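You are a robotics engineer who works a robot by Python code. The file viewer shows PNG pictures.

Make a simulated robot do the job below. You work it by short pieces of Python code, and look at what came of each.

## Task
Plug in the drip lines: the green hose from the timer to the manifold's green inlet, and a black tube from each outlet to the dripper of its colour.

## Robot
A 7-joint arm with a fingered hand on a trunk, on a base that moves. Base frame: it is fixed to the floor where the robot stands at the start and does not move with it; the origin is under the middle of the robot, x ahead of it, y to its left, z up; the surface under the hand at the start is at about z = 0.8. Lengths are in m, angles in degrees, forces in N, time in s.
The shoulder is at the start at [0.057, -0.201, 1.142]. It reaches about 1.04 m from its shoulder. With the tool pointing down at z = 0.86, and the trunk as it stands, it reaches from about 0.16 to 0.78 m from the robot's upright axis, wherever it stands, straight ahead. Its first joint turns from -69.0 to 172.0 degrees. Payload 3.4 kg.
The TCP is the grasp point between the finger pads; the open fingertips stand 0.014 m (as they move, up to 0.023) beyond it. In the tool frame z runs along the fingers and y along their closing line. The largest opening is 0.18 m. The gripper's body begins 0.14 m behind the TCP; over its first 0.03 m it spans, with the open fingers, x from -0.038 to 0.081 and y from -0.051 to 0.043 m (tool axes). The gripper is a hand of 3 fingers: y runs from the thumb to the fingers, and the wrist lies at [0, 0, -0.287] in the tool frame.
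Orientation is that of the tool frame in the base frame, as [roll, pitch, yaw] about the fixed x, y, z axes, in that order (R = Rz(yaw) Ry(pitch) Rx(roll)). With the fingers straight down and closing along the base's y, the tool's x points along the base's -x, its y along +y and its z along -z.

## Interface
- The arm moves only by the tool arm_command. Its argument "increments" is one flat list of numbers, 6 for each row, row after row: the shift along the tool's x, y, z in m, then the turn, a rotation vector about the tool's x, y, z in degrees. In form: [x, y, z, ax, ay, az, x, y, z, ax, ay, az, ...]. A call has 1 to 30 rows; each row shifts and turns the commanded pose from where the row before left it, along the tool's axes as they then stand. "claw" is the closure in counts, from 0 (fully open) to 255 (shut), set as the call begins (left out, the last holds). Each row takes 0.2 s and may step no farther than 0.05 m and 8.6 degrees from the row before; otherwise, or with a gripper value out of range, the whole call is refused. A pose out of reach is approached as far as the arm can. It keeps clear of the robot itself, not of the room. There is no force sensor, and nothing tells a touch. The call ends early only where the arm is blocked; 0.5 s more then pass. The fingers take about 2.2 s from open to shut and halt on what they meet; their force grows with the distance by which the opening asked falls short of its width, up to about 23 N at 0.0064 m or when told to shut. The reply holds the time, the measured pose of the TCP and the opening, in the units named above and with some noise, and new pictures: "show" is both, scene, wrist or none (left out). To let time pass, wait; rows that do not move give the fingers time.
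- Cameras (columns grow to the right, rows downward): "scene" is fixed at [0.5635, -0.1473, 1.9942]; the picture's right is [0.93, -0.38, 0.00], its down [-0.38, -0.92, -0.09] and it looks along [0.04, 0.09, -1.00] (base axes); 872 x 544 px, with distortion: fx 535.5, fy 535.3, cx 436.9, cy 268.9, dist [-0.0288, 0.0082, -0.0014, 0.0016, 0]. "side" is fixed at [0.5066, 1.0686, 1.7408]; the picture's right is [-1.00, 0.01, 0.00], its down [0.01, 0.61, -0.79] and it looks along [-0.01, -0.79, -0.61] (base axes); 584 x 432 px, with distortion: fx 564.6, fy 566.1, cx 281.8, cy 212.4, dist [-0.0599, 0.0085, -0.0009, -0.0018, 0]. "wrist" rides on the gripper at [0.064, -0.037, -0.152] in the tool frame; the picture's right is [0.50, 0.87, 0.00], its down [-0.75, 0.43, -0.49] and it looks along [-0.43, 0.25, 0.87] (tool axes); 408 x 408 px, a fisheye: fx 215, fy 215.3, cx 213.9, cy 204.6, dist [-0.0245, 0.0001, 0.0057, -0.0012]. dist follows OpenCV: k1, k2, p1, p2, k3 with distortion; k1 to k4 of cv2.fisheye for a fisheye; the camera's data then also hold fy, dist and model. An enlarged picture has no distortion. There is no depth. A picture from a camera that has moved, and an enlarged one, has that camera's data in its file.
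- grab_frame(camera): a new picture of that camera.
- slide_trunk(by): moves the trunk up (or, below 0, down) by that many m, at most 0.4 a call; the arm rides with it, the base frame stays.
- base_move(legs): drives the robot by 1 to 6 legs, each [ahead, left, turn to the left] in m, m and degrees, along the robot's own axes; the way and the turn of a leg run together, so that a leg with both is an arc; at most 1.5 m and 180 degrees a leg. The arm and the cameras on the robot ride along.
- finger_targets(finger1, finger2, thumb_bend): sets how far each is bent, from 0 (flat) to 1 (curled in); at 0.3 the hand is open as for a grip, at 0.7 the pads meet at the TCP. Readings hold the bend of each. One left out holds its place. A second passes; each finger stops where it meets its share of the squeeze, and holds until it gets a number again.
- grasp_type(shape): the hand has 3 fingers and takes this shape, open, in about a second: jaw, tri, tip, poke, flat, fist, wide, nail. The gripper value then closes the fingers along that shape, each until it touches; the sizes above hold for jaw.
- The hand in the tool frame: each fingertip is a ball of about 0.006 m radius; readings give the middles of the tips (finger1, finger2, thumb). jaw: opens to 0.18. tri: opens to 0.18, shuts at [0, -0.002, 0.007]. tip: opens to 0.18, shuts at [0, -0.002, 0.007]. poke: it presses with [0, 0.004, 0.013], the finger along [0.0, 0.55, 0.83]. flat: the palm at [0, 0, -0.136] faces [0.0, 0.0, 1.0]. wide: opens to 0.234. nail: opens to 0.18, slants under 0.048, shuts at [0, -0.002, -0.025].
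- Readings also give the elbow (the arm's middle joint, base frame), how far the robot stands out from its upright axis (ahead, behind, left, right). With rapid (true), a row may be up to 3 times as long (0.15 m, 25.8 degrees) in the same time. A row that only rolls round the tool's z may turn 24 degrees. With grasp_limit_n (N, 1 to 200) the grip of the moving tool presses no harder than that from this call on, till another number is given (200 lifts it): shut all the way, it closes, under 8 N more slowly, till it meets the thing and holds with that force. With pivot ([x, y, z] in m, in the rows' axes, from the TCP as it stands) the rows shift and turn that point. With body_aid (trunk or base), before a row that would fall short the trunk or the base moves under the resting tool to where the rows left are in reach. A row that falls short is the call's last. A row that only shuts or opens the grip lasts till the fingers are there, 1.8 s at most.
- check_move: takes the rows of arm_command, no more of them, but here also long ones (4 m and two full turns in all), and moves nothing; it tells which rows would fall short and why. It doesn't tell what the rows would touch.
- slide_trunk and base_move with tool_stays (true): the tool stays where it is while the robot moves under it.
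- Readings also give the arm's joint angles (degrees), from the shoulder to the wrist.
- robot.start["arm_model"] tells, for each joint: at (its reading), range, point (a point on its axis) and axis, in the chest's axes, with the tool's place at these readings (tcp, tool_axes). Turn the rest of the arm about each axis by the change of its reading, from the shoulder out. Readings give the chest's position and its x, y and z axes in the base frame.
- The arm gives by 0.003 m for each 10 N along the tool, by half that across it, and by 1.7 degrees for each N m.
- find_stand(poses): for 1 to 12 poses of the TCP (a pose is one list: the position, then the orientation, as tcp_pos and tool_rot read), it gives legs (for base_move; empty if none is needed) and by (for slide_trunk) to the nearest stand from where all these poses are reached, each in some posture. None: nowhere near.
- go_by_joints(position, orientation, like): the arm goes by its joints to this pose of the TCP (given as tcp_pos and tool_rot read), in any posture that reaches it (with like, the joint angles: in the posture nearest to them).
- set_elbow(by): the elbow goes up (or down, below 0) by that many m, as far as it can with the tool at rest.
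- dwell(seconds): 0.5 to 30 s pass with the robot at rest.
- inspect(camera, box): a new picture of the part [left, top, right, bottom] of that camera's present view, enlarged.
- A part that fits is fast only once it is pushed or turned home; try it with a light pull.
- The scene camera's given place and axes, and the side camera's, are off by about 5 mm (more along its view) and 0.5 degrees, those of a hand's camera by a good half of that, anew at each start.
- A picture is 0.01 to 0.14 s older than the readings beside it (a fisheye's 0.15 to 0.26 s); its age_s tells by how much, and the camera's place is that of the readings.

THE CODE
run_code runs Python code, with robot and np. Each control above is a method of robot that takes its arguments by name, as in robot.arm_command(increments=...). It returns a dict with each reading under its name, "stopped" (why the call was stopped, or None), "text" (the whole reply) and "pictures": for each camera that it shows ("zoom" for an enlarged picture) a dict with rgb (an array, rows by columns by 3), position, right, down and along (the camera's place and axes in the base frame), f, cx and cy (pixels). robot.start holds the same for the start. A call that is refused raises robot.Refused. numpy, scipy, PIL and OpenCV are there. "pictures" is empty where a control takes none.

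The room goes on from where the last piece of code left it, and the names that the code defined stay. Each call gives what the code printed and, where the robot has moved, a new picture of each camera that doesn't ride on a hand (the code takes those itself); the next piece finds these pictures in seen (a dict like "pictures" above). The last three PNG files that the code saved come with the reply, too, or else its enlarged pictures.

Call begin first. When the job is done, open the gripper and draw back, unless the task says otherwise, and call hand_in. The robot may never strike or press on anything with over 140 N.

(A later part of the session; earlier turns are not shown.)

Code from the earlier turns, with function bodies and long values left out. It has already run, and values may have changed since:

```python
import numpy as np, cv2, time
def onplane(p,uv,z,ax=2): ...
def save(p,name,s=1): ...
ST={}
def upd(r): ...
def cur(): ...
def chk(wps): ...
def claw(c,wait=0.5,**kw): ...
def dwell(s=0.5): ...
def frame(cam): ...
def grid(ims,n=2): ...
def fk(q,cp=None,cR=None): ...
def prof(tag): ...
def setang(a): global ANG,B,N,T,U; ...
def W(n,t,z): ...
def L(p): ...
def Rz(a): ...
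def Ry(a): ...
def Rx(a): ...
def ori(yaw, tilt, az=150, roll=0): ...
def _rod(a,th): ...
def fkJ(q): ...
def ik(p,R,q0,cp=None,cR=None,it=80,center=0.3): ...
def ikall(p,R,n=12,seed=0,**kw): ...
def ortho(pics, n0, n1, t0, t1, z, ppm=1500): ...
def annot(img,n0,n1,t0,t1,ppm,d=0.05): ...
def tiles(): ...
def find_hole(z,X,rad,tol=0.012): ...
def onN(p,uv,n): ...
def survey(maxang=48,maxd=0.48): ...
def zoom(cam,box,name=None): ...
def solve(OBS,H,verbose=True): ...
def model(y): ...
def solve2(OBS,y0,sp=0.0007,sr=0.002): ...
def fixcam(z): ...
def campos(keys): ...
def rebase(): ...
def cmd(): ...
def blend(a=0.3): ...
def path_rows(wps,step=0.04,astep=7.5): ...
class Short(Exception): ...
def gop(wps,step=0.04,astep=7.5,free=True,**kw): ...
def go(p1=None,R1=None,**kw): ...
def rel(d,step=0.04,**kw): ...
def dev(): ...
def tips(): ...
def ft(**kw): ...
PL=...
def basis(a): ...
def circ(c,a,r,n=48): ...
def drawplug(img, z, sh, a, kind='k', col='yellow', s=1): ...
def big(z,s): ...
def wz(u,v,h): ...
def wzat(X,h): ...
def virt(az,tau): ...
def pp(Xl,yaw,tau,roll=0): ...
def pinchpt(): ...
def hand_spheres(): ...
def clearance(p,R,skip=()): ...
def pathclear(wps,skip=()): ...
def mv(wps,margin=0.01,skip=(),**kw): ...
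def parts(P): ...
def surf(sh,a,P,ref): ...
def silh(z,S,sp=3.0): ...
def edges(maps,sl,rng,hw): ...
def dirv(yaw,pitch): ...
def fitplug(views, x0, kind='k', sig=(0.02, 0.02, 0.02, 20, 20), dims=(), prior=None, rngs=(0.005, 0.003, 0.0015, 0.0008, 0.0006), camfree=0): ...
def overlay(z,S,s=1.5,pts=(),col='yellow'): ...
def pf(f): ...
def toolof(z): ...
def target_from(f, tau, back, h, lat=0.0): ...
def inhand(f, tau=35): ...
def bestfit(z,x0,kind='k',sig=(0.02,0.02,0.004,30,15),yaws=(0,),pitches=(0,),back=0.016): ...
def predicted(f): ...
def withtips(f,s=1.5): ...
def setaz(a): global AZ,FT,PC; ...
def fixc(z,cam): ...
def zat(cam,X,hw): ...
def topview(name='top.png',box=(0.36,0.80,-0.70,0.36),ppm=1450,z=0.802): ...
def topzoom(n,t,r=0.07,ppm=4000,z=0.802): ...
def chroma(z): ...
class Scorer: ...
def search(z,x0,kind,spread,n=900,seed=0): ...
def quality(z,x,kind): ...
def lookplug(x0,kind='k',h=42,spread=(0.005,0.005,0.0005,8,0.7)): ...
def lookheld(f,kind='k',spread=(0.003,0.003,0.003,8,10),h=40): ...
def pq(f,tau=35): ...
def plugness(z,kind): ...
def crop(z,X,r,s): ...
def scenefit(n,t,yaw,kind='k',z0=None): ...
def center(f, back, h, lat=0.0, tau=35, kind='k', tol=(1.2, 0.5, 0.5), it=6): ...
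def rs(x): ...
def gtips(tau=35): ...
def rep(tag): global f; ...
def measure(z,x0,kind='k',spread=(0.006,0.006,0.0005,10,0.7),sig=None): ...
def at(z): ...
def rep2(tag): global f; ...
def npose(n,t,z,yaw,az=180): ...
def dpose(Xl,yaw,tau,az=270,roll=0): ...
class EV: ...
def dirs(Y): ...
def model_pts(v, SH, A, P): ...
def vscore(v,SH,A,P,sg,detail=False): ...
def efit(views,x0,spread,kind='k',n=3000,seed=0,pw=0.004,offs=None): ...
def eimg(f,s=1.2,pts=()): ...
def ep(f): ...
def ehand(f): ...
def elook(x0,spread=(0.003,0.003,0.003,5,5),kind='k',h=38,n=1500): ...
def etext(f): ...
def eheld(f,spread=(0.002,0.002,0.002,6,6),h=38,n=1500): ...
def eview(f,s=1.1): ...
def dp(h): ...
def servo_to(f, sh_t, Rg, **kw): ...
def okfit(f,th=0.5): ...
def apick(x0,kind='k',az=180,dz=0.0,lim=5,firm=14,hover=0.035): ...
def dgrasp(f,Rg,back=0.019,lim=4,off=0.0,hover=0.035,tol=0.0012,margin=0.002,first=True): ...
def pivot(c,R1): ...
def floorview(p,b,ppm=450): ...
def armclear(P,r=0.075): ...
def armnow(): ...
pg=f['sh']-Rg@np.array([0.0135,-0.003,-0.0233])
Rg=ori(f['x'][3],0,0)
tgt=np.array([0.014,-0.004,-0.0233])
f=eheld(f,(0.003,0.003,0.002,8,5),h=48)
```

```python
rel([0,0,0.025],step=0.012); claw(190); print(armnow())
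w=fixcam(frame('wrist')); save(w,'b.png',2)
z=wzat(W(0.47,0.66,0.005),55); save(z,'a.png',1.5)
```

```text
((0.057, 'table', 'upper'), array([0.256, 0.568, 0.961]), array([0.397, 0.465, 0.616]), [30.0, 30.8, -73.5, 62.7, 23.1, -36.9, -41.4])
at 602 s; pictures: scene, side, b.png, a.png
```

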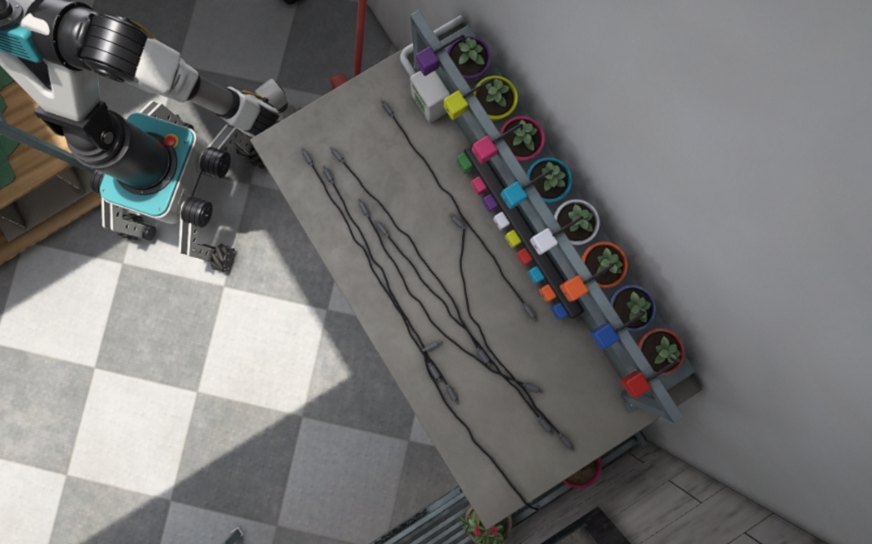

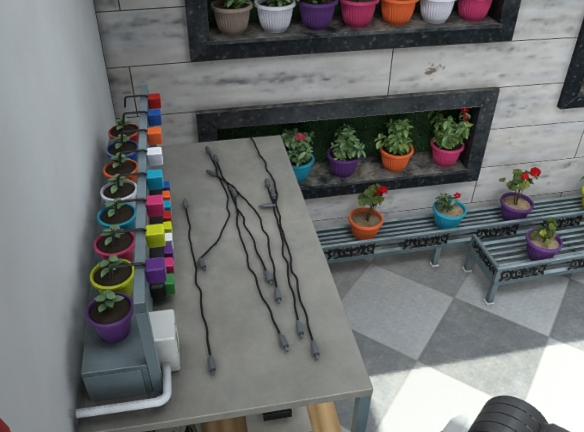

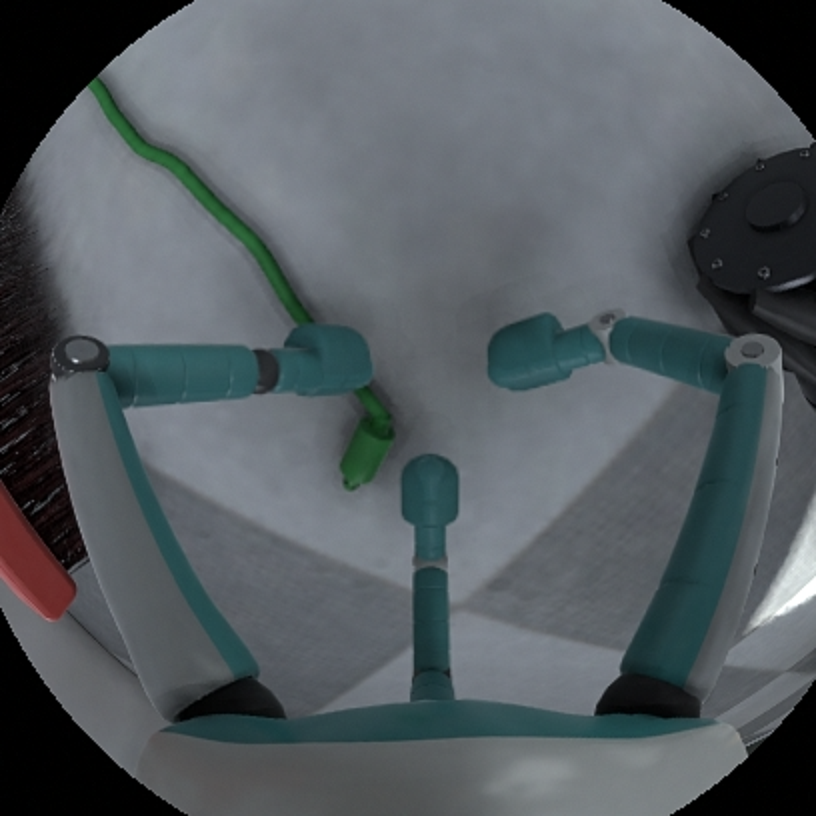

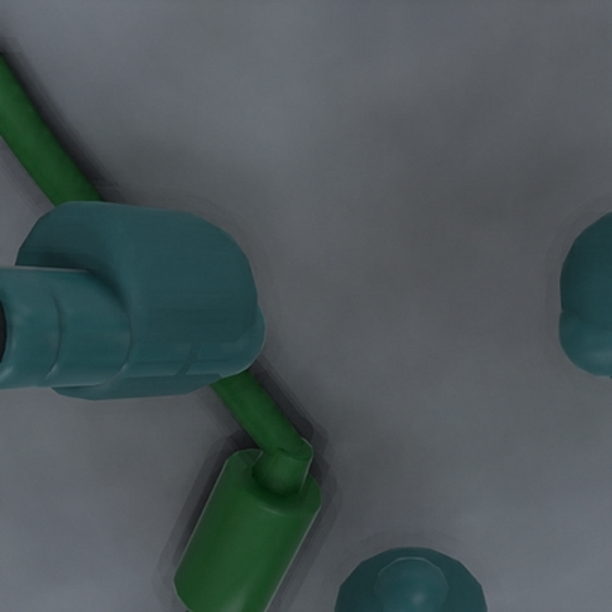

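```python
rr=L(onplane(z,(272/1.5,485/1.5),0.006)); 
x0=np.array([rr[0]+0.029*np.cos(np.radians(48)),rr[1]+0.029*np.sin(np.radians(48)),0.006,48,0])
f=elook(x0,(0.004,0.004,0.002,10,2),'g',h=42,n=3000); etext(f); okfit(f); ims=[eview(f)]
Rg=ori(f['x'][3],0,180); tgt=np.array([-0.0145,-0.007,-0.0243])
servo_to(f,tgt+[0,0,0.03],Rg,margin=0.0,step=0.02); dwell()
f=elook(f['x'],(0.002,0.002,0.002,4,2),'g',h=42); etext(f); okfit(f); ims.append(eview(f)); print(armnow())
Rg=ori(f['x'][3],0,180)
servo_to(f,tgt+[0,0,0.005],Rg,margin=-0.03,step=0.012,free=False); dwell()
f=elook(f['x'],(0.002,0.002,0.002,3,2),'g',h=48); etext(f); okfit(f); ims.append(eview(f))
servo_to(f,tgt,Rg,margin=-0.03,step=0.012,free=False); dwell()
f=elook(f['x'],(0.002,0.002,0.002,3,2),'g',h=48); etext(f); okfit(f); ims.append(eview(f))
save(grid(ims),'a.png')
```

```text
tool: sh [-69.9  -2.3  16.8] a [-0.996  0.086 -0.007] | x [ 0.5032  0.7126  0.0045 52.9882  0.1872] [(0.73, 0.99, 1.0)] [ 1.6 -1.3  0.6]
 tool: sh [-14.3  -6.7   5.5] a [-1.    -0.01  -0.022] | x [ 0.5021  0.7122  0.0054 52.3057  1.0684] [(0.73, 1.0, 1.0)] [ 0.5 -2.2 -0.2]
((0.112, 'table', 'upper'), array([0.256, 0.568, 0.961]), array([0.406, 0.52 , 0.608]), [36.9, 25.1, -76.8, 52.8, 31.2, -35.5, -51.7])
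 tool: sh [-12.7  -7.7 -21.5] a [-1.    -0.    -0.022] | x [ 0.5031  0.712   0.005  52.4728  1.0565] [(0.74, 1.0, 1.0)] [ 0.2  0.1 -1.8]
 tool: sh [-14.9  -7.5 -23.8] a [-0.999 -0.002 -0.034] | x [ 0.5026  0.7126  0.0059 52.3351  1.7054] [(0.74, 1.0, 1.0)] [ 0.1 -0.9 -1.7]
at 607 s; pictures: scene, side, a.png
```

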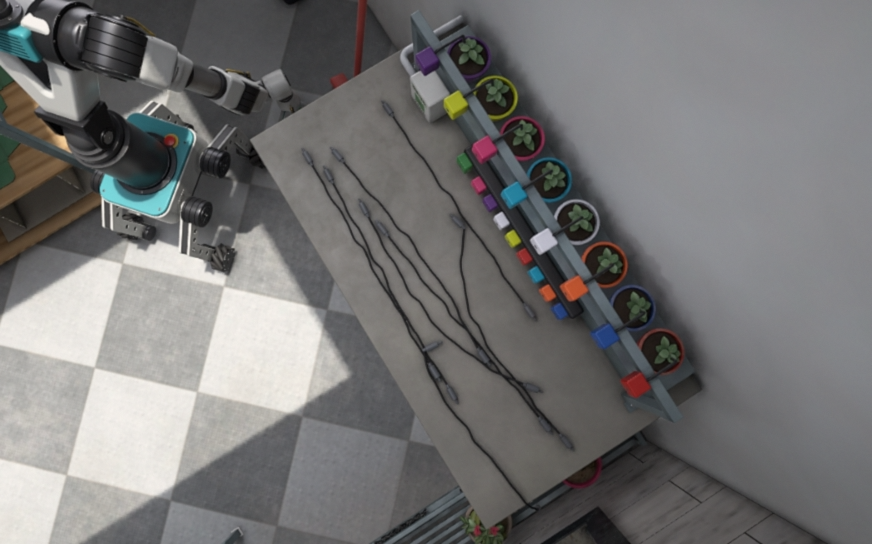

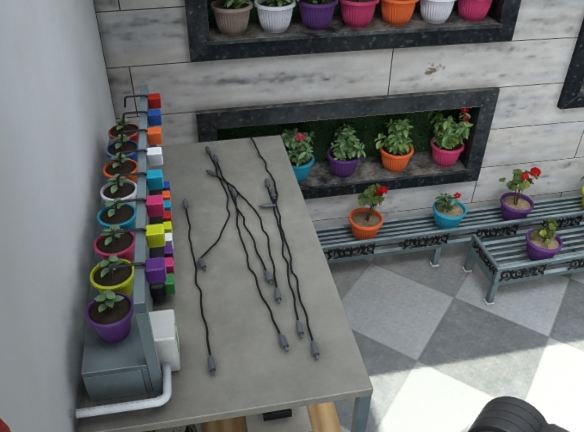

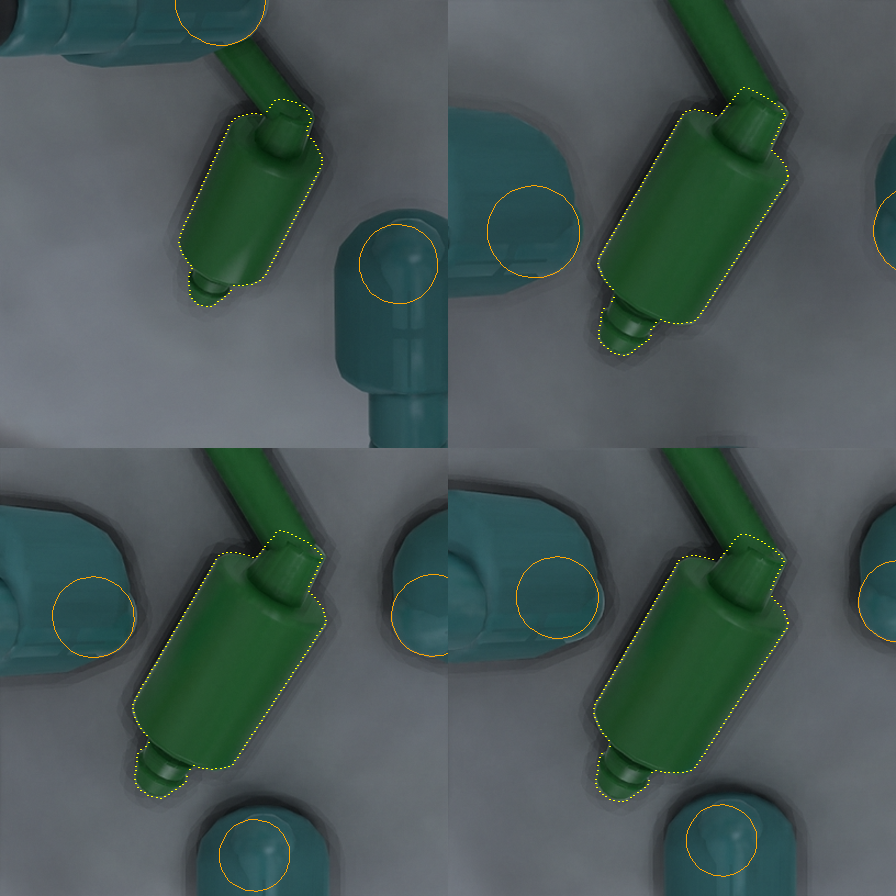

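```python
print(ST['fingertips'])
claw(255,grasp_limit_n=5); print(ST['fingertips'],dev())
f=eheld(f,(0.003,0.003,0.002,8,5),h=48); etext(f); ims=[eview(f)]
rel([0,0,0.008],step=0.004,free=False); dwell(); f=eheld(f,(0.003,0.003,0.002,8,5),h=48); etext(f); print(ST['fingertips']); ims.append(eview(f))
save(grid(ims),'a.png',1.3)
```

```text
[[0.0254, 0.014, -0.0254], [-0.0261, 0.0132, -0.0254], [0.0005, -0.0301, -0.0247]]
[[0.014, 0.0091, -0.0262], [-0.0135, 0.0094, -0.0244], [0.0003, -0.0171, -0.0245]] [ 0.1 -1.  -1.7]
 tool: sh [-13.1  -0.2 -22.5] a [-0.984  0.176 -0.027] | x [ 0.4958  0.7154  0.0045 62.5481  1.3398] [(0.57, 1.0, 0.75)] [ 0.1 -1.  -1.7]
 tool: sh [-13.2  -0.7 -22.3] a [-0.986  0.166 -0.018] | x [ 0.4953  0.715   0.0143 61.8909  0.7425] [(0.56, 1.0, 0.75)] [-0.  -1.4 -1. ]
[[0.0135, 0.008, -0.0246], [-0.014, 0.0083, -0.0253], [0.0005, -0.0167, -0.0239]]
at 611 s; pictures: scene, side, a.png
```

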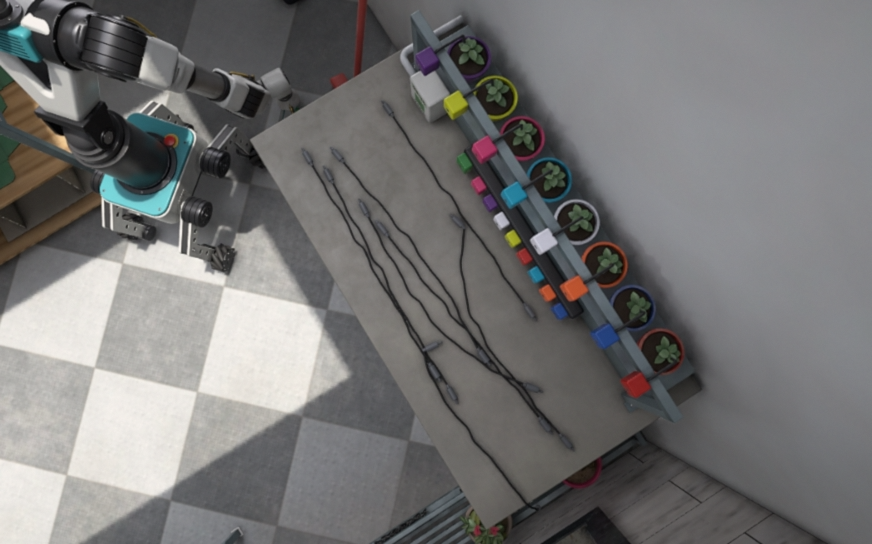

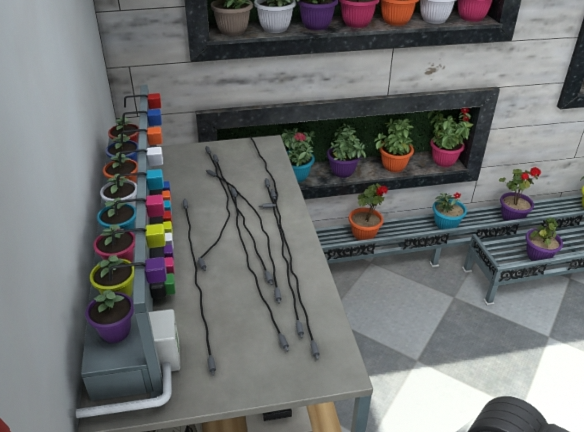

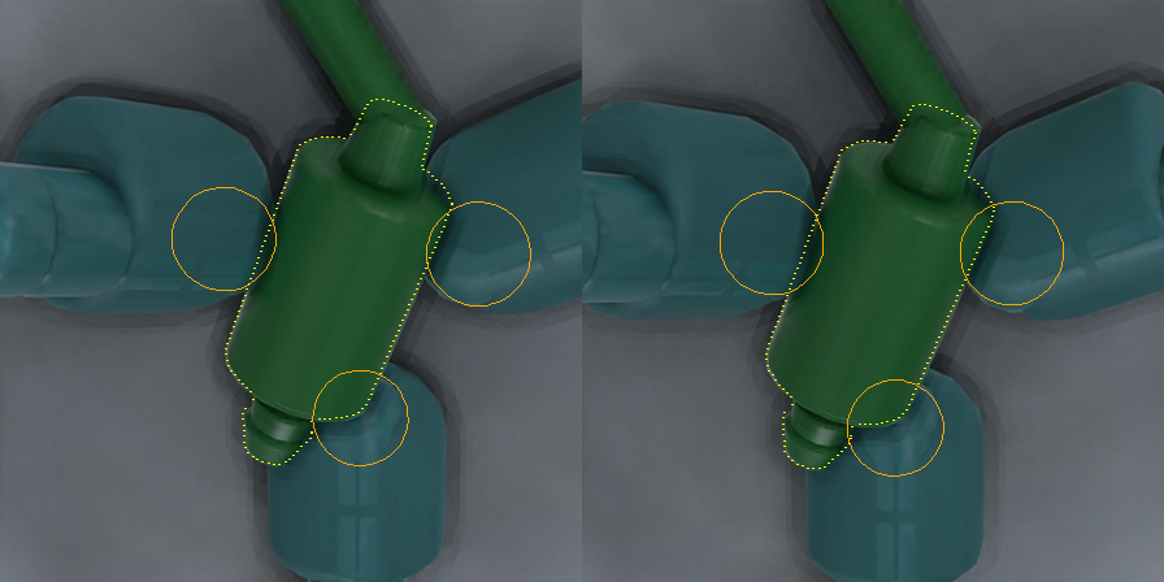

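```python
print(PL)
rel([0,0,-0.008],step=0.004,free=False); claw(200); 
f=elook(f['x']*[1,1,0,1,1]+[0,0,0.005,0,0],(0.003,0.003,0.002,6,2),'g',h=48); etext(f); okfit(f); ims=[eview(f)]
tgt=np.array([-0.0168,-0.004,-0.0240]); Rg=ori(f['x'][3],0,180)
rel([0,0,0.003],free=False)
p,R=toolof(f['views'][0]); pgo=f['sh']-Rg@tgt; pc,_=cmd(); pc=pc-U*0.003
mv([(pc+pgo-p+U*0.003,Rg),(pc+pgo-p,Rg)],margin=-0.03,free=False); dwell()
f=elook(f['x'],(0.002,0.002,0.002,3,2),'g',h=48); etext(f); okfit(f); ims.append(eview(f))
claw(255,grasp_limit_n=5); print(ST['fingertips'],dev())
f=eheld(f,(0.003,0.003,0.002,8,5),h=48); etext(f); ims.append(eview(f))
rel([0,0,0.008],step=0.004,free=False); dwell(); f=eheld(f,(0.003,0.003,0.002,8,5),h=48); etext(f); print(ST['fingertips']); ims.append(eview(f))
save(grid(ims),'a.png',1.1)
```

```text
{'k': {'R': 0.0069, 'Lb': 0.0289, 'Ln': 0.0116, 'rn': 0.00297, 'Lr': 0.0074, 'rr': 0.0038}, 'g': {'R': 0.0095, 'Lb': 0.0289, 'Ln': 0.0118, 'rn': 0.0046, 'Lr': 0.0074, 'rr': 0.0048}}
 tool: sh [-13.5  -1.2 -21. ] a [-0.988  0.156 -0.019] | x [ 0.4956  0.7145  0.0049 61.4641  0.8469] [(0.7, 1.0, 0.96)] [ 1.  -0.9  0.6]
 tool: sh [-16.5  -3.3 -24.2] a [-0.999 -0.001 -0.036] | x [ 0.4972  0.7142  0.0047 61.4404  1.6404] [(0.7, 1.0, 0.93)] [ 2.2 -0.5  1.4]
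[[0.012, 0.0078, -0.0248], [-0.0128, 0.0068, -0.0259], [0.0, -0.019, -0.0258]] [ 1.7 -0.4  1. ]
 tool: sh [-19.1  -7.7 -25.1] a [-0.983 -0.164 -0.079] | x [ 0.5007  0.7139  0.0049 51.9969  4.1863] [(0.6, 1.0, 0.85)] [ 1.7 -0.4  1. ]
 tool: sh [-19.3  -8.2 -25.5] a [-0.967 -0.234 -0.098] | x [ 0.5017  0.7156  0.0141 47.9041  5.2371] [(0.59, 1.0, 0.85)] [ 0.1 -0.5  0.6]
[[0.012, 0.0078, -0.0248], [-0.0121, 0.0073, -0.0243], [0.0005, -0.018, -0.0244]]
at 619 s; pictures: scene, side, a.png
```

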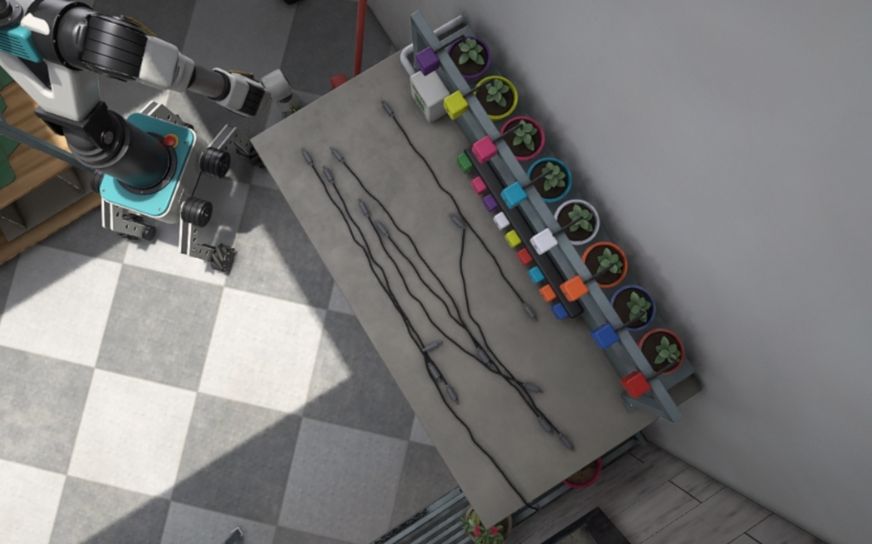

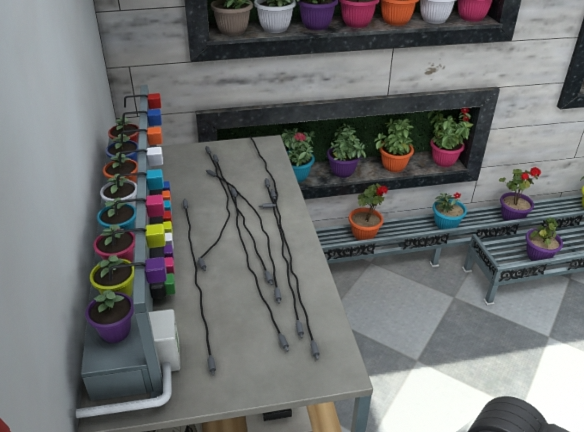

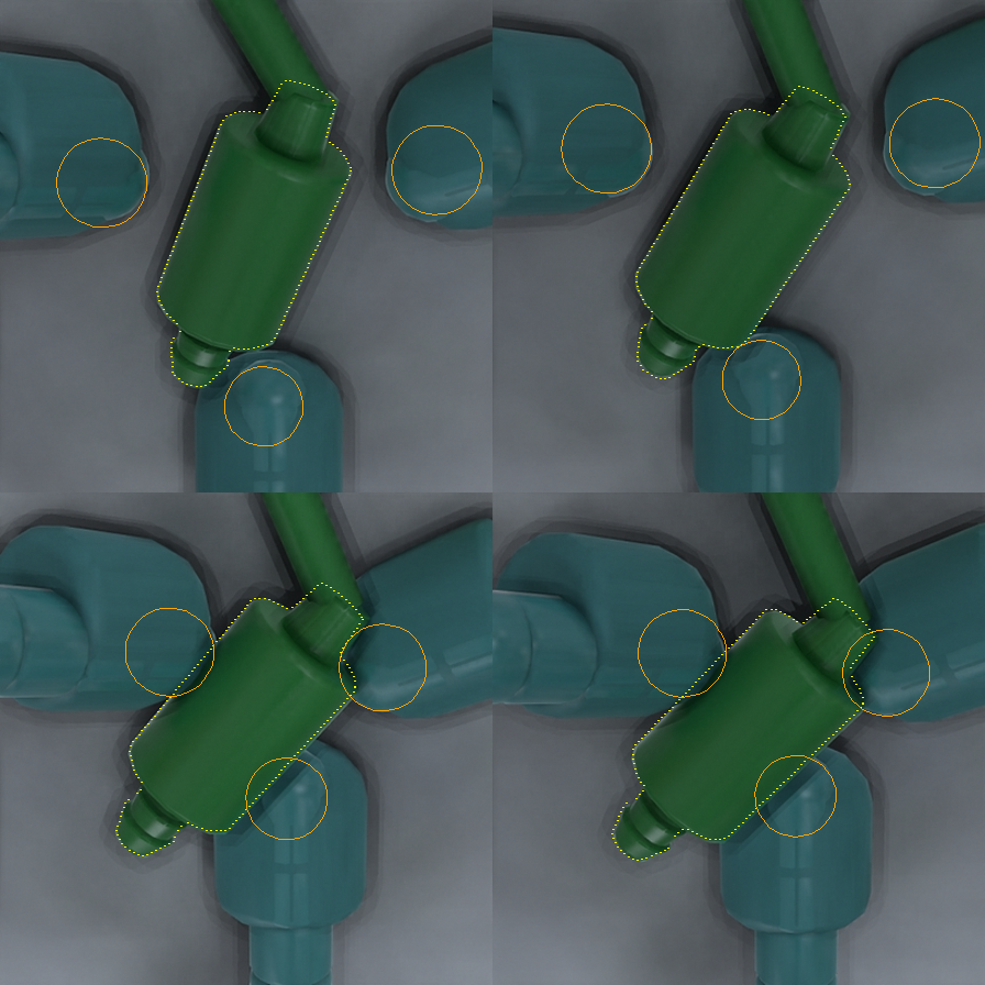

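```python
claw(255,grasp_limit_n=8); f=eheld(f,(0.002,0.002,0.002,6,5),h=48); etext(f); print(ST['fingertips']); ims=[eview(f)]
for i in range(3):
    rel([0,0.005,0.03],step=0.008,free=False); dwell(); f=eheld(f,(0.002,0.002,0.002,6,6),h=48); etext(f); print(ST['fingertips'],armnow()[0]); ims.append(eview(f))
    if f['q'][0][0]<0.45: break
save(grid(ims),'a.png',1.1); save(frame('wrist'),'b.png',2)
```

```text
tool: sh [-19.8  -8.5 -26.5] a [-0.963 -0.249 -0.108] | x [ 0.5021  0.716   0.015  47.0441  5.8308] [(0.6, 1.0, 0.85)] [ 0.2 -0.3  0.6]
[[0.0107, 0.0076, -0.0263], [-0.0101, 0.007, -0.0261], [0.0005, -0.018, -0.0244]]
 tool: sh [-20.5  -8.2 -26. ] a [-0.958 -0.255 -0.13 ] | x [ 0.5018  0.7203  0.0455 46.6154  7.1417] [(0.58, 1.0, 0.82)] [ 1.4 -1.4  1. ]
[[0.0107, 0.0076, -0.0263], [-0.0101, 0.007, -0.0261], [0.0005, -0.018, -0.0244]] (0.105, 'table', 'fore')
 tool: sh [-22.5  -7.8 -23.6] a [-0.964 -0.251 -0.092] | x [ 0.5021  0.7286  0.0721 46.9091  4.9449] [(0.62, 1.0, 0.91)] [0.2 0.3 1.1]
[[0.0107, 0.0076, -0.0263], [-0.0101, 0.007, -0.0261], [0.0005, -0.018, -0.0244]] (0.08, 'table', 'upper')
 tool: sh [-22.2  -7.9 -24.1] a [-0.963 -0.246 -0.106] | x [ 0.5014  0.7328  0.1033 47.2377  5.8007] [(0.62, 1.0, 0.93)] [ 0.4 -0.7  1.3]
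[[0.0107, 0.0076, -0.0263], [-0.0101, 0.007, -0.0261], [0.0005, -0.018, -0.0244]] (0.061, 'table', 'upper')
at 627 s; pictures: scene, side, a.png, b.png
```

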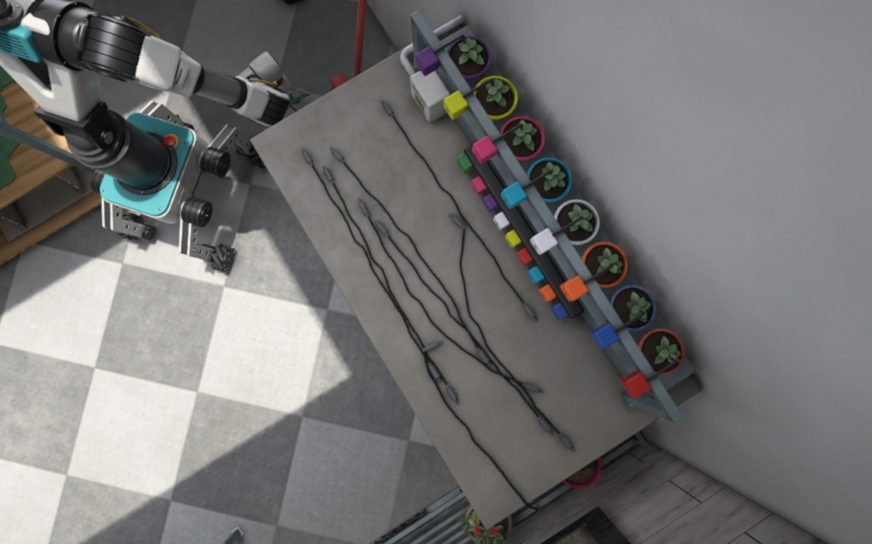

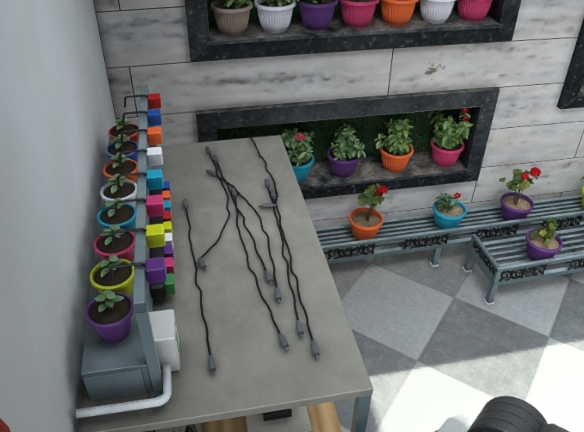

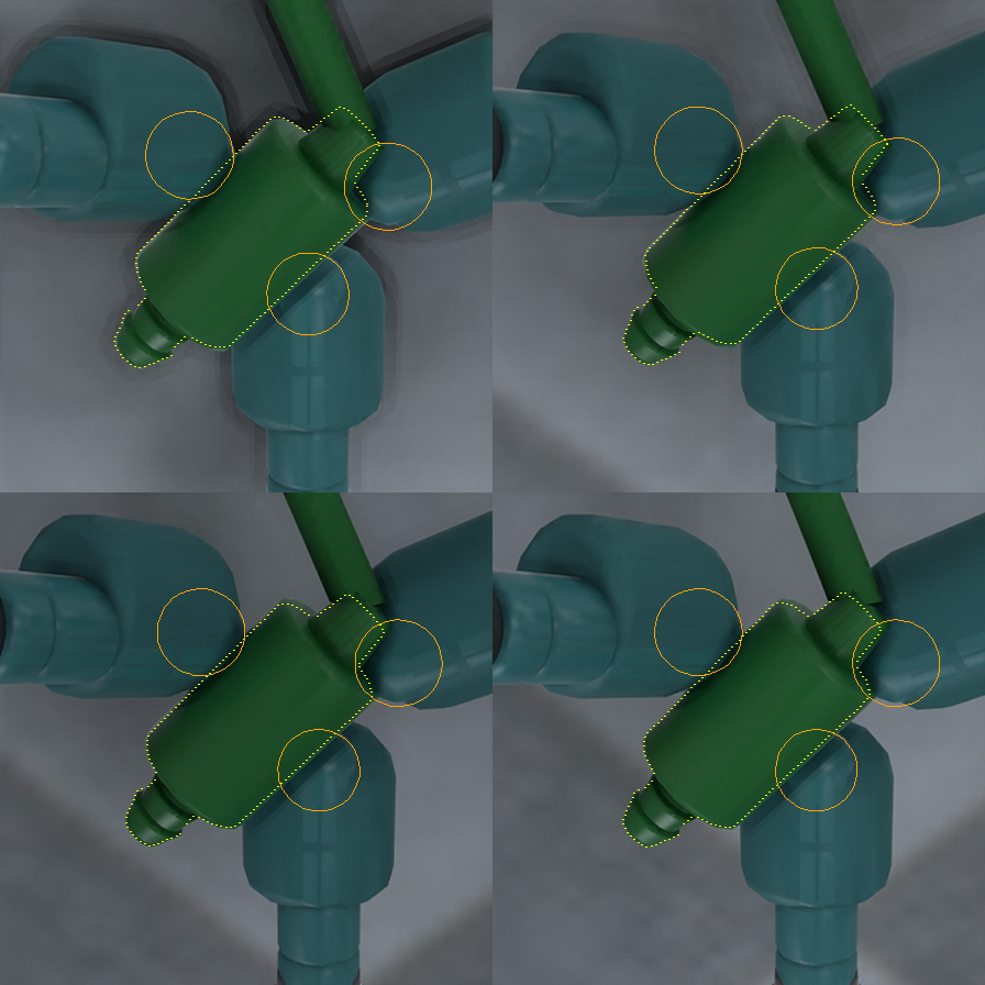

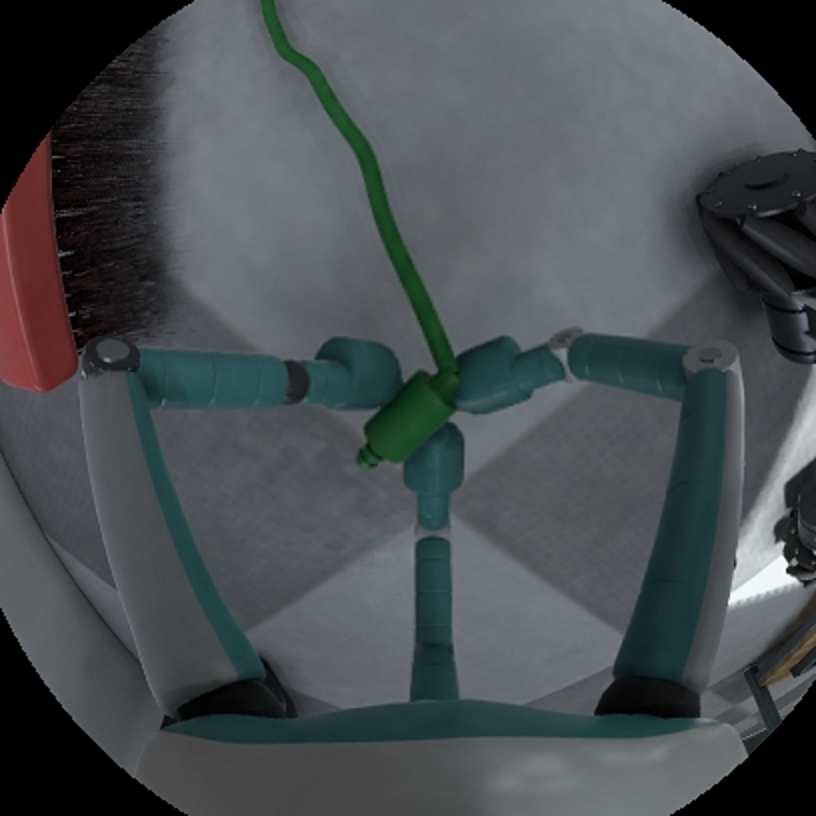

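```python
def hchk(f,tol=0.005):
    s0=f['sh_t'].copy(); f=eheld(f,(0.002,0.002,0.002,6,6),h=48,n=800); etext(f)
    if f['q'][0][0]<0.42 or np.linalg.norm(f['sh_t']-s0)>tol: save(eview(f,1.5),'bad.png'); save(frame('wrist'),'b.png',2); raise Short('grip changed')
    return f
mv((W(0.49,0.83,0.12),None),step=0.012,free=False); print(armnow()); f=hchk(f)
for i in range(4):
    r=upd(robot.slide_trunk(by=0.075)); rebase(); a=armnow(); print(L(cur()[0]).round(3),a,r['stopped']); f=hchk(f)
    if a[0][0]<0.04: break
save(frame('wrist'),'b.png',2)
```

```text
((0.131, 'table', 'fore'), array([0.256, 0.569, 0.96 ]), array([0.449, 0.539, 0.627]), [44.5, 27.2, -76.1, 74.5, 31.4, -57.0, -53.6])
 tool: sh [-21.8  -8.2 -25.1] a [-0.954 -0.265 -0.141] | x [ 0.5091  0.8458  0.1428 46.066   7.6405] [(0.62, 1.0, 0.91)] [ 1.8  0.7 -0.7]
[0.491 0.83  0.194] ((0.136, 'table', 'upper'), array([0.224, 0.542, 1.038]), array([0.404, 0.544, 0.696]), [36.3, 21.8, -68.7, 65.9, 32.0, -57.6, -62.3]) None
 tool: sh [-20.4  -8.4 -26.6] a [-0.956 -0.257 -0.141] | x [ 0.5097  0.8434  0.2193 46.5167  8.1121] [(0.65, 1.0, 0.83)] [0. 0. 0.]
[0.492 0.829 0.268] ((0.149, 'table', 'upper'), array([0.198, 0.52 , 1.115]), array([0.368, 0.559, 0.771]), [31.2, 16.4, -63.3, 57.0, 32.1, -57.6, -69.2]) None
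 tool: sh [-20.3  -8.7 -27.2] a [-0.96  -0.25  -0.122] | x [ 0.5089  0.8429  0.294  47.0774  6.8819] [(0.65, 1.0, 0.82)] [0. 0. 0.]
[0.492 0.831 0.343] ((0.173, 'table', 'fore'), array([0.177, 0.502, 1.19 ]), array([0.341, 0.572, 0.847]), [28.2, 11.9, -58.2, 49.3, 31.9, -57.3, -75.4]) None
 tool: sh [-20.1  -8.7 -27.5] a [-0.963 -0.244 -0.114] | x [ 0.5092  0.8428  0.3691 47.472   6.2927] [(0.65, 1.0, 0.8)] [0. 0. 0.]
[0.492 0.831 0.418] ((0.193, 'broom', 'fore'), array([0.167, 0.493, 1.266]), array([0.324, 0.589, 0.926]), [26.6, 8.0, -52.8, 42.7, 29.7, -56.6, -80.2]) None
 tool: sh [-20.6  -8.6 -26.9] a [-0.955 -0.258 -0.145] | x [ 0.5091  0.8439  0.4449 46.5779  8.1736] [(0.67, 1.0, 0.85)] [0. 0. 0.]
at 639 s; pictures: scene, side, b.png
```

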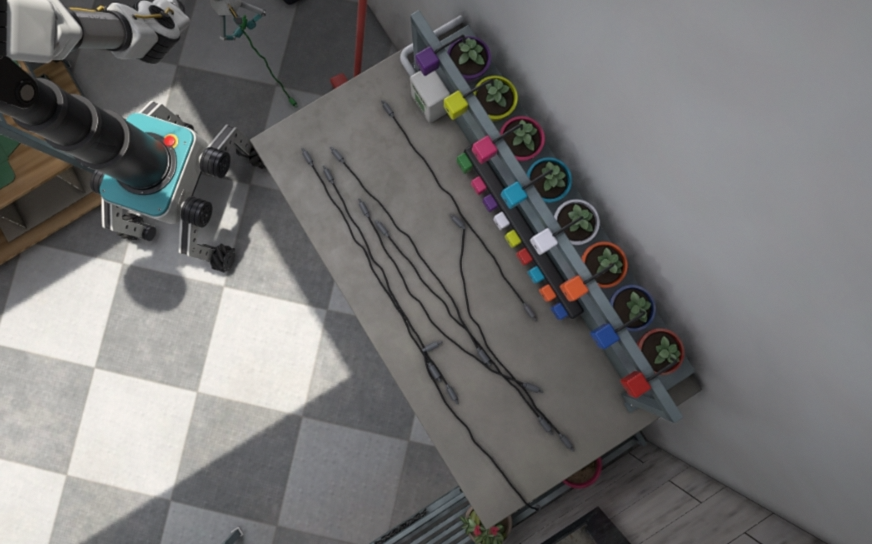

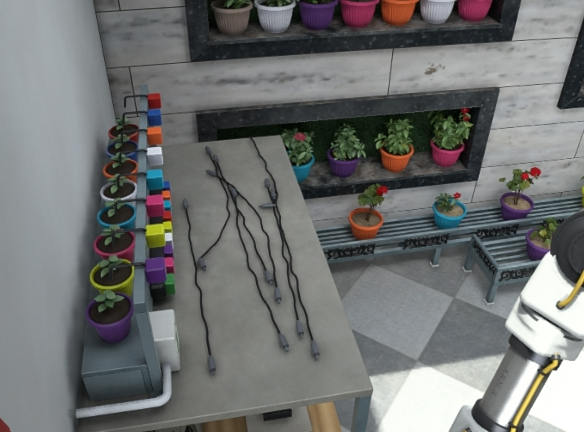

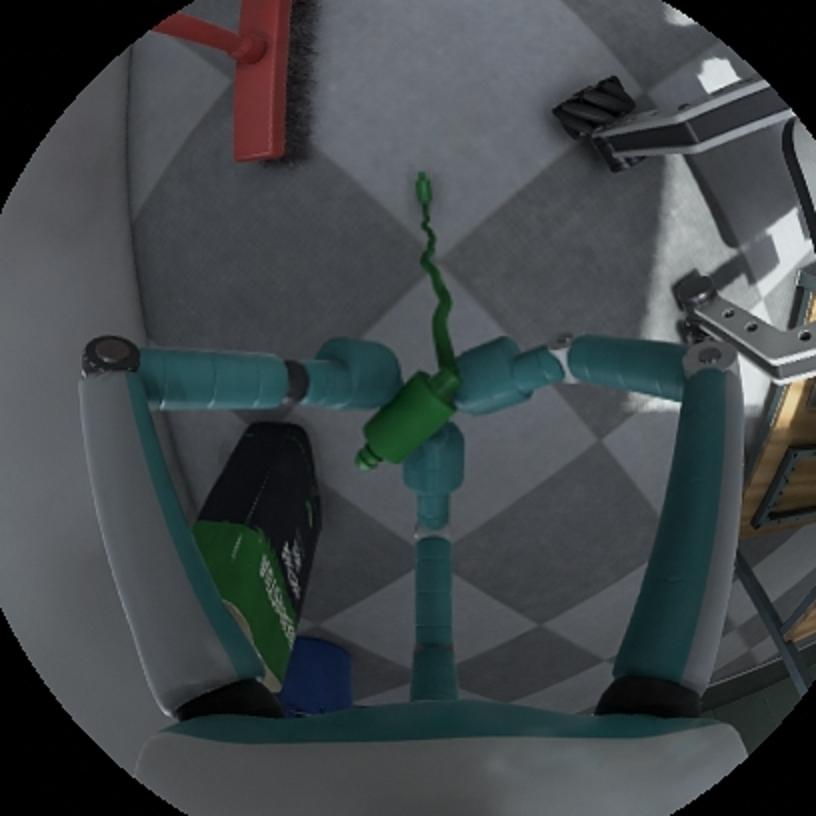

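```python
mv((W(0.48,0.76,0.62),None),step=0.015); print(armnow()); f=hchk(f)
mv((W(0.48,0.76,0.95),ori(40,0,180)),step=0.02); print(armnow()); f=hchk(f)
save(frame('wrist'),'b.png',2)
```

```text
((0.089, 'table', 'upper'), array([0.167, 0.492, 1.266]), array([0.349, 0.416, 0.934]), [12.6, 30.5, -41.9, 102.6, 29.9, -90.3, -69.3])
 tool: sh [-17.3  -8.9 -31.2] a [-0.864 -0.315 -0.394] | x [ 0.4966  0.7681  0.6496 41.5804 22.943 ] [(0.27, 0.47, 0.3)] [ 0.7 -1.7 -0.8]
Traceback (most recent call last):
  File "code104", line 2, in <module>
    mv((W(0.48,0.76,0.62),None),step=0.015); print(armnow()); f=hchk(f)
                                                                ~~~~^^^
  File "code103", line 4, in hchk
    if f['q'][0][0]<0.42 or np.linalg.norm(f['sh_t']-s0)>tol: save(eview(f,1.5),'bad.png'); save(frame('wrist'),'b.png',2); raise Short('grip changed')
                                                                                                                            ^^^^^^^^^^^^^^^^^^^^^^^^^^^
Short: grip changed
at 643 s; pictures: scene, side, bad.png, b.png
```

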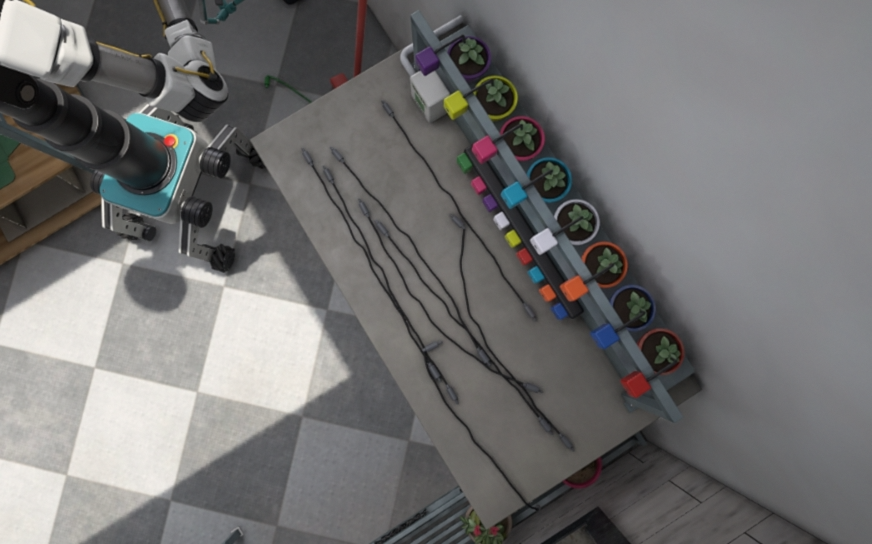

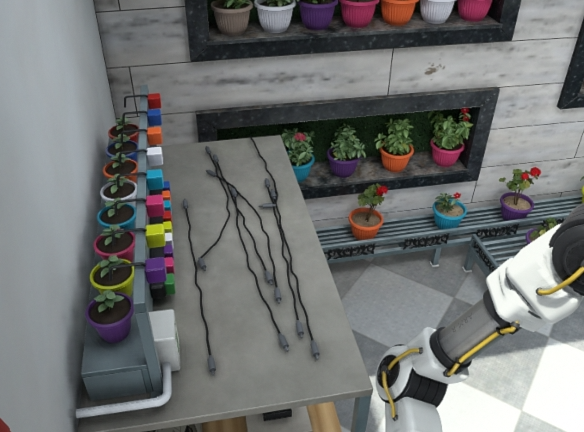

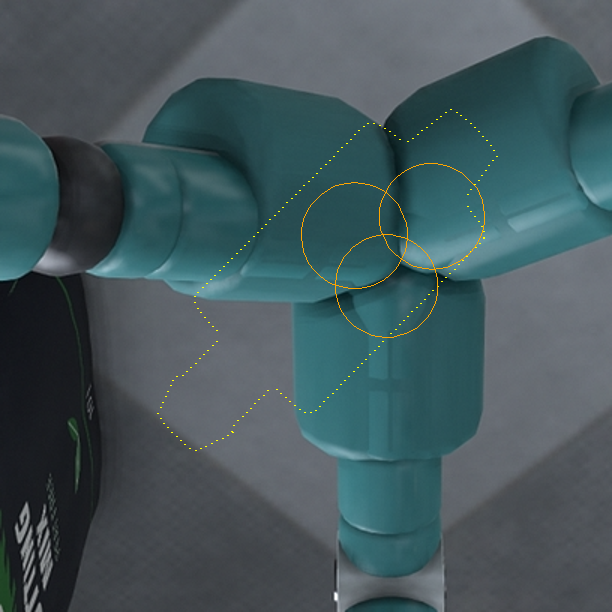

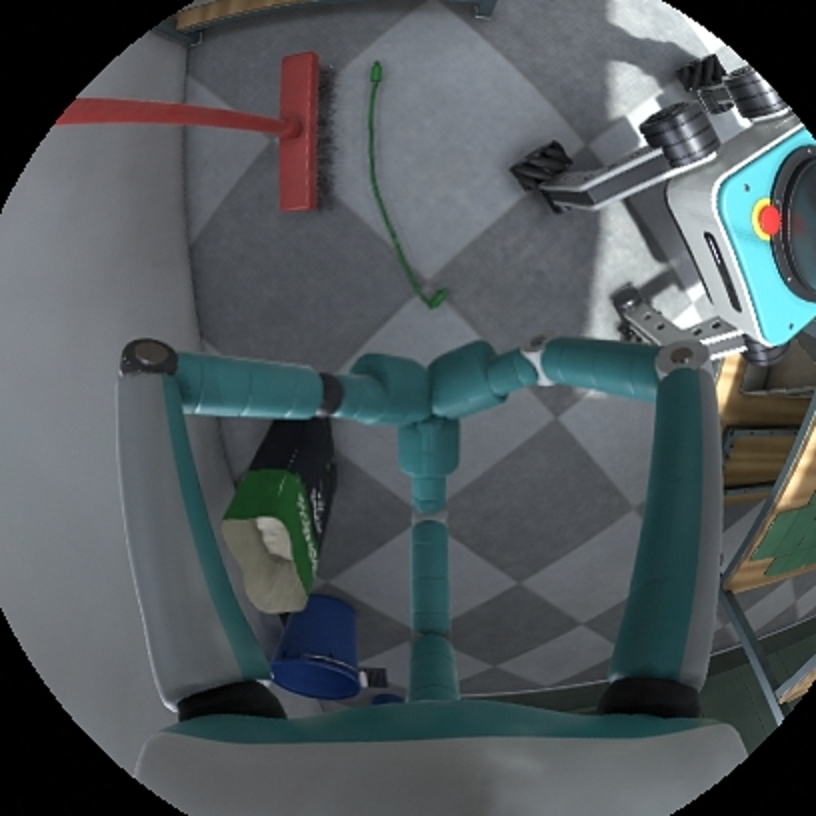

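```python
claw(190)
w=fixcam(frame('wrist'))
z1=wz(219,149,25); z2=wz(188,40,25)
print(L(onplane(w,(219,149),0.008)),L(onplane(w,(188.5,36),0.008)))
save(grid([z1,z2]),'a.png',1.3)
mv((W(0.49,0.83,0.42),None)); print(armnow())
for i in range(4):
    r=upd(robot.slide_trunk(by=-0.075)); rebase(); a=armnow(); print(L(cur()[0]).round(3),a,r['stopped'])
    if a[0][0]<0.05: break
save(frame('wrist'),'b.png',2)
```

```text
[0.4536 0.8768 0.008 ] [0.5697 0.4561 0.008 ]
((0.194, 'broom', 'fore'), array([0.165, 0.493, 1.266]), array([0.322, 0.583, 0.925]), [26.0, 8.7, -52.7, 44.5, 29.5, -57.5, -79.8])
[0.49  0.83  0.345] ((0.182, 'table', 'fore'), array([0.177, 0.504, 1.191]), array([0.323, 0.579, 0.842]), [25.6, 9.1, -48.9, 48.4, 25.7, -59.4, -79.8]) None
[0.491 0.83  0.272] ((0.159, 'table', 'upper'), array([0.198, 0.52 , 1.115]), array([0.335, 0.565, 0.757]), [26.3, 11.8, -48.7, 55.9, 23.7, -61.4, -77.1]) None
[0.489 0.83  0.195] ((0.144, 'table', 'fore'), array([0.223, 0.543, 1.039]), array([0.351, 0.55 , 0.675]), [28.5, 15.3, -50.0, 64.3, 21.7, -62.9, -73.0]) None
[0.49  0.831 0.121] ((0.129, 'table', 'fore'), array([0.257, 0.57 , 0.958]), array([0.378, 0.537, 0.593]), [32.6, 19.5, -52.2, 73.2, 20.2, -64.2, -68.2]) None
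at 653 s; pictures: scene, side, a.png, b.png
```

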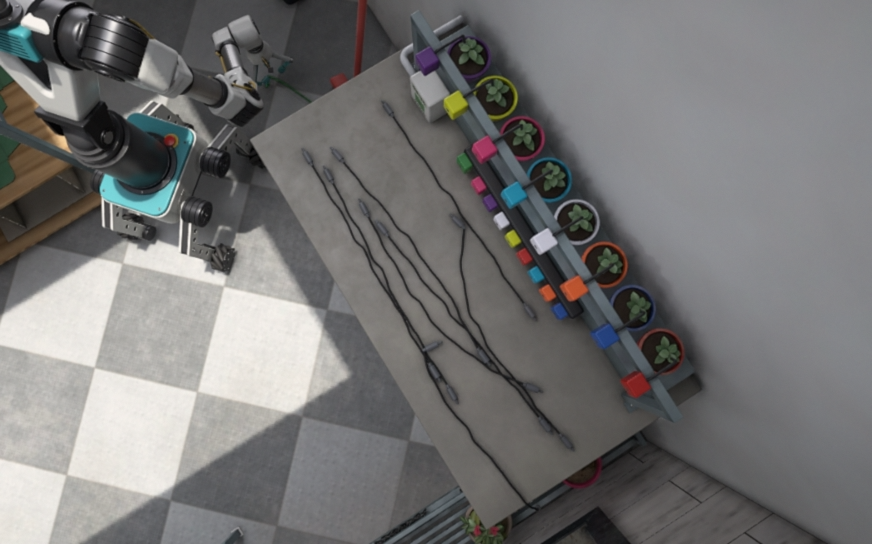

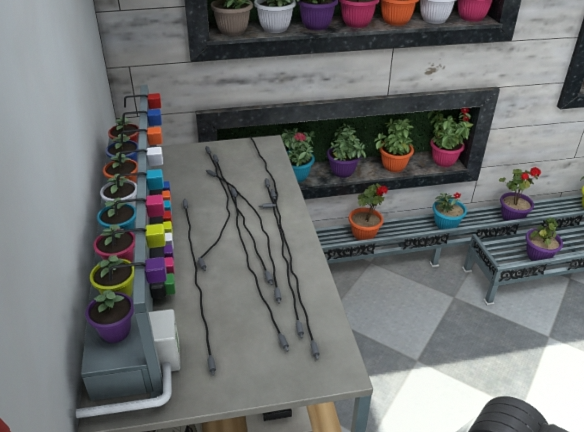

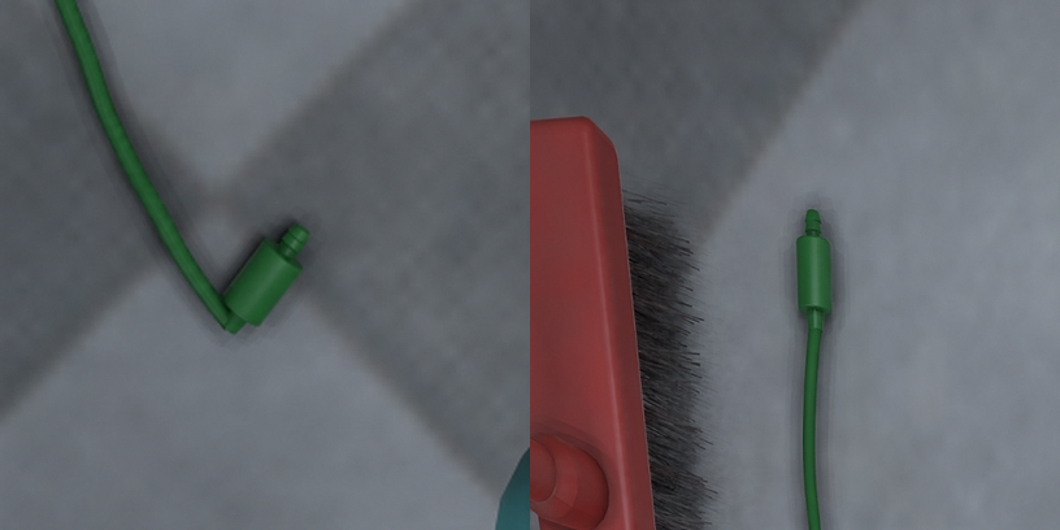

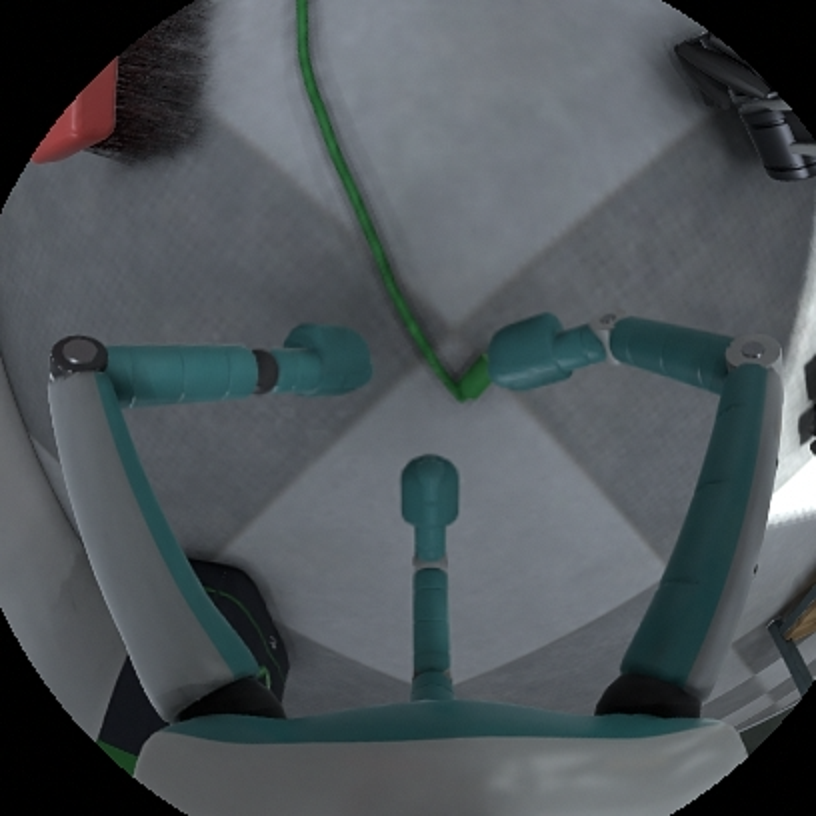

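```python
r=upd(robot.slide_trunk(by=-0.06)); rebase(); print(L(cur()[0]).round(3),armnow(),r['stopped'])
mv((W(0.455,0.875,0.04),ori(55,0,180)),margin=0.002); dwell()
x0=np.array([0.4536-0.0145*0.57,0.8768-0.0145*0.82,0.006,-125,0])
f=elook(x0,(0.006,0.006,0.002,10,2),'g',h=42,n=4000); etext(f); save(eview(f,1.5),'a.png'); print(armnow())
Rg=ori(f['x'][3],0,0); pg=f['sh']-Rg@np.array([0.0135,-0.003,-0.0243]); print(chk([(pg,Rg)]))
```

```text
[0.489 0.832 0.061] ((0.121, 'table', 'upper'), array([0.281, 0.591, 0.899]), array([0.395, 0.529, 0.535]), [36.4, 22.3, -53.5, 78.3, 18.4, -63.8, -64.9]) None
 tool: sh [ 7.8  7.6 32.4] a [1.    0.013 0.024] | x [   0.4458    0.8709    0.0057 -125.9864   -1.2586] [(0.74, 1.0, 1.0)] [ 0.5 -2.4 -1.4]
((0.17, 'table', 'fore'), array([0.281, 0.591, 0.897]), array([0.367, 0.577, 0.521]), [37.8, 13.9, -53.9, 69.3, 14.4, -62.2, -57.4])
every row is in reach
fingertips at the last pose, as now bent (base frame): [[0.271, 0.93, 0.006], [0.293, 0.976, 0.006], [0.322, 0.933, 0.006]]
at 656 s; pictures: scene, side, a.png
```

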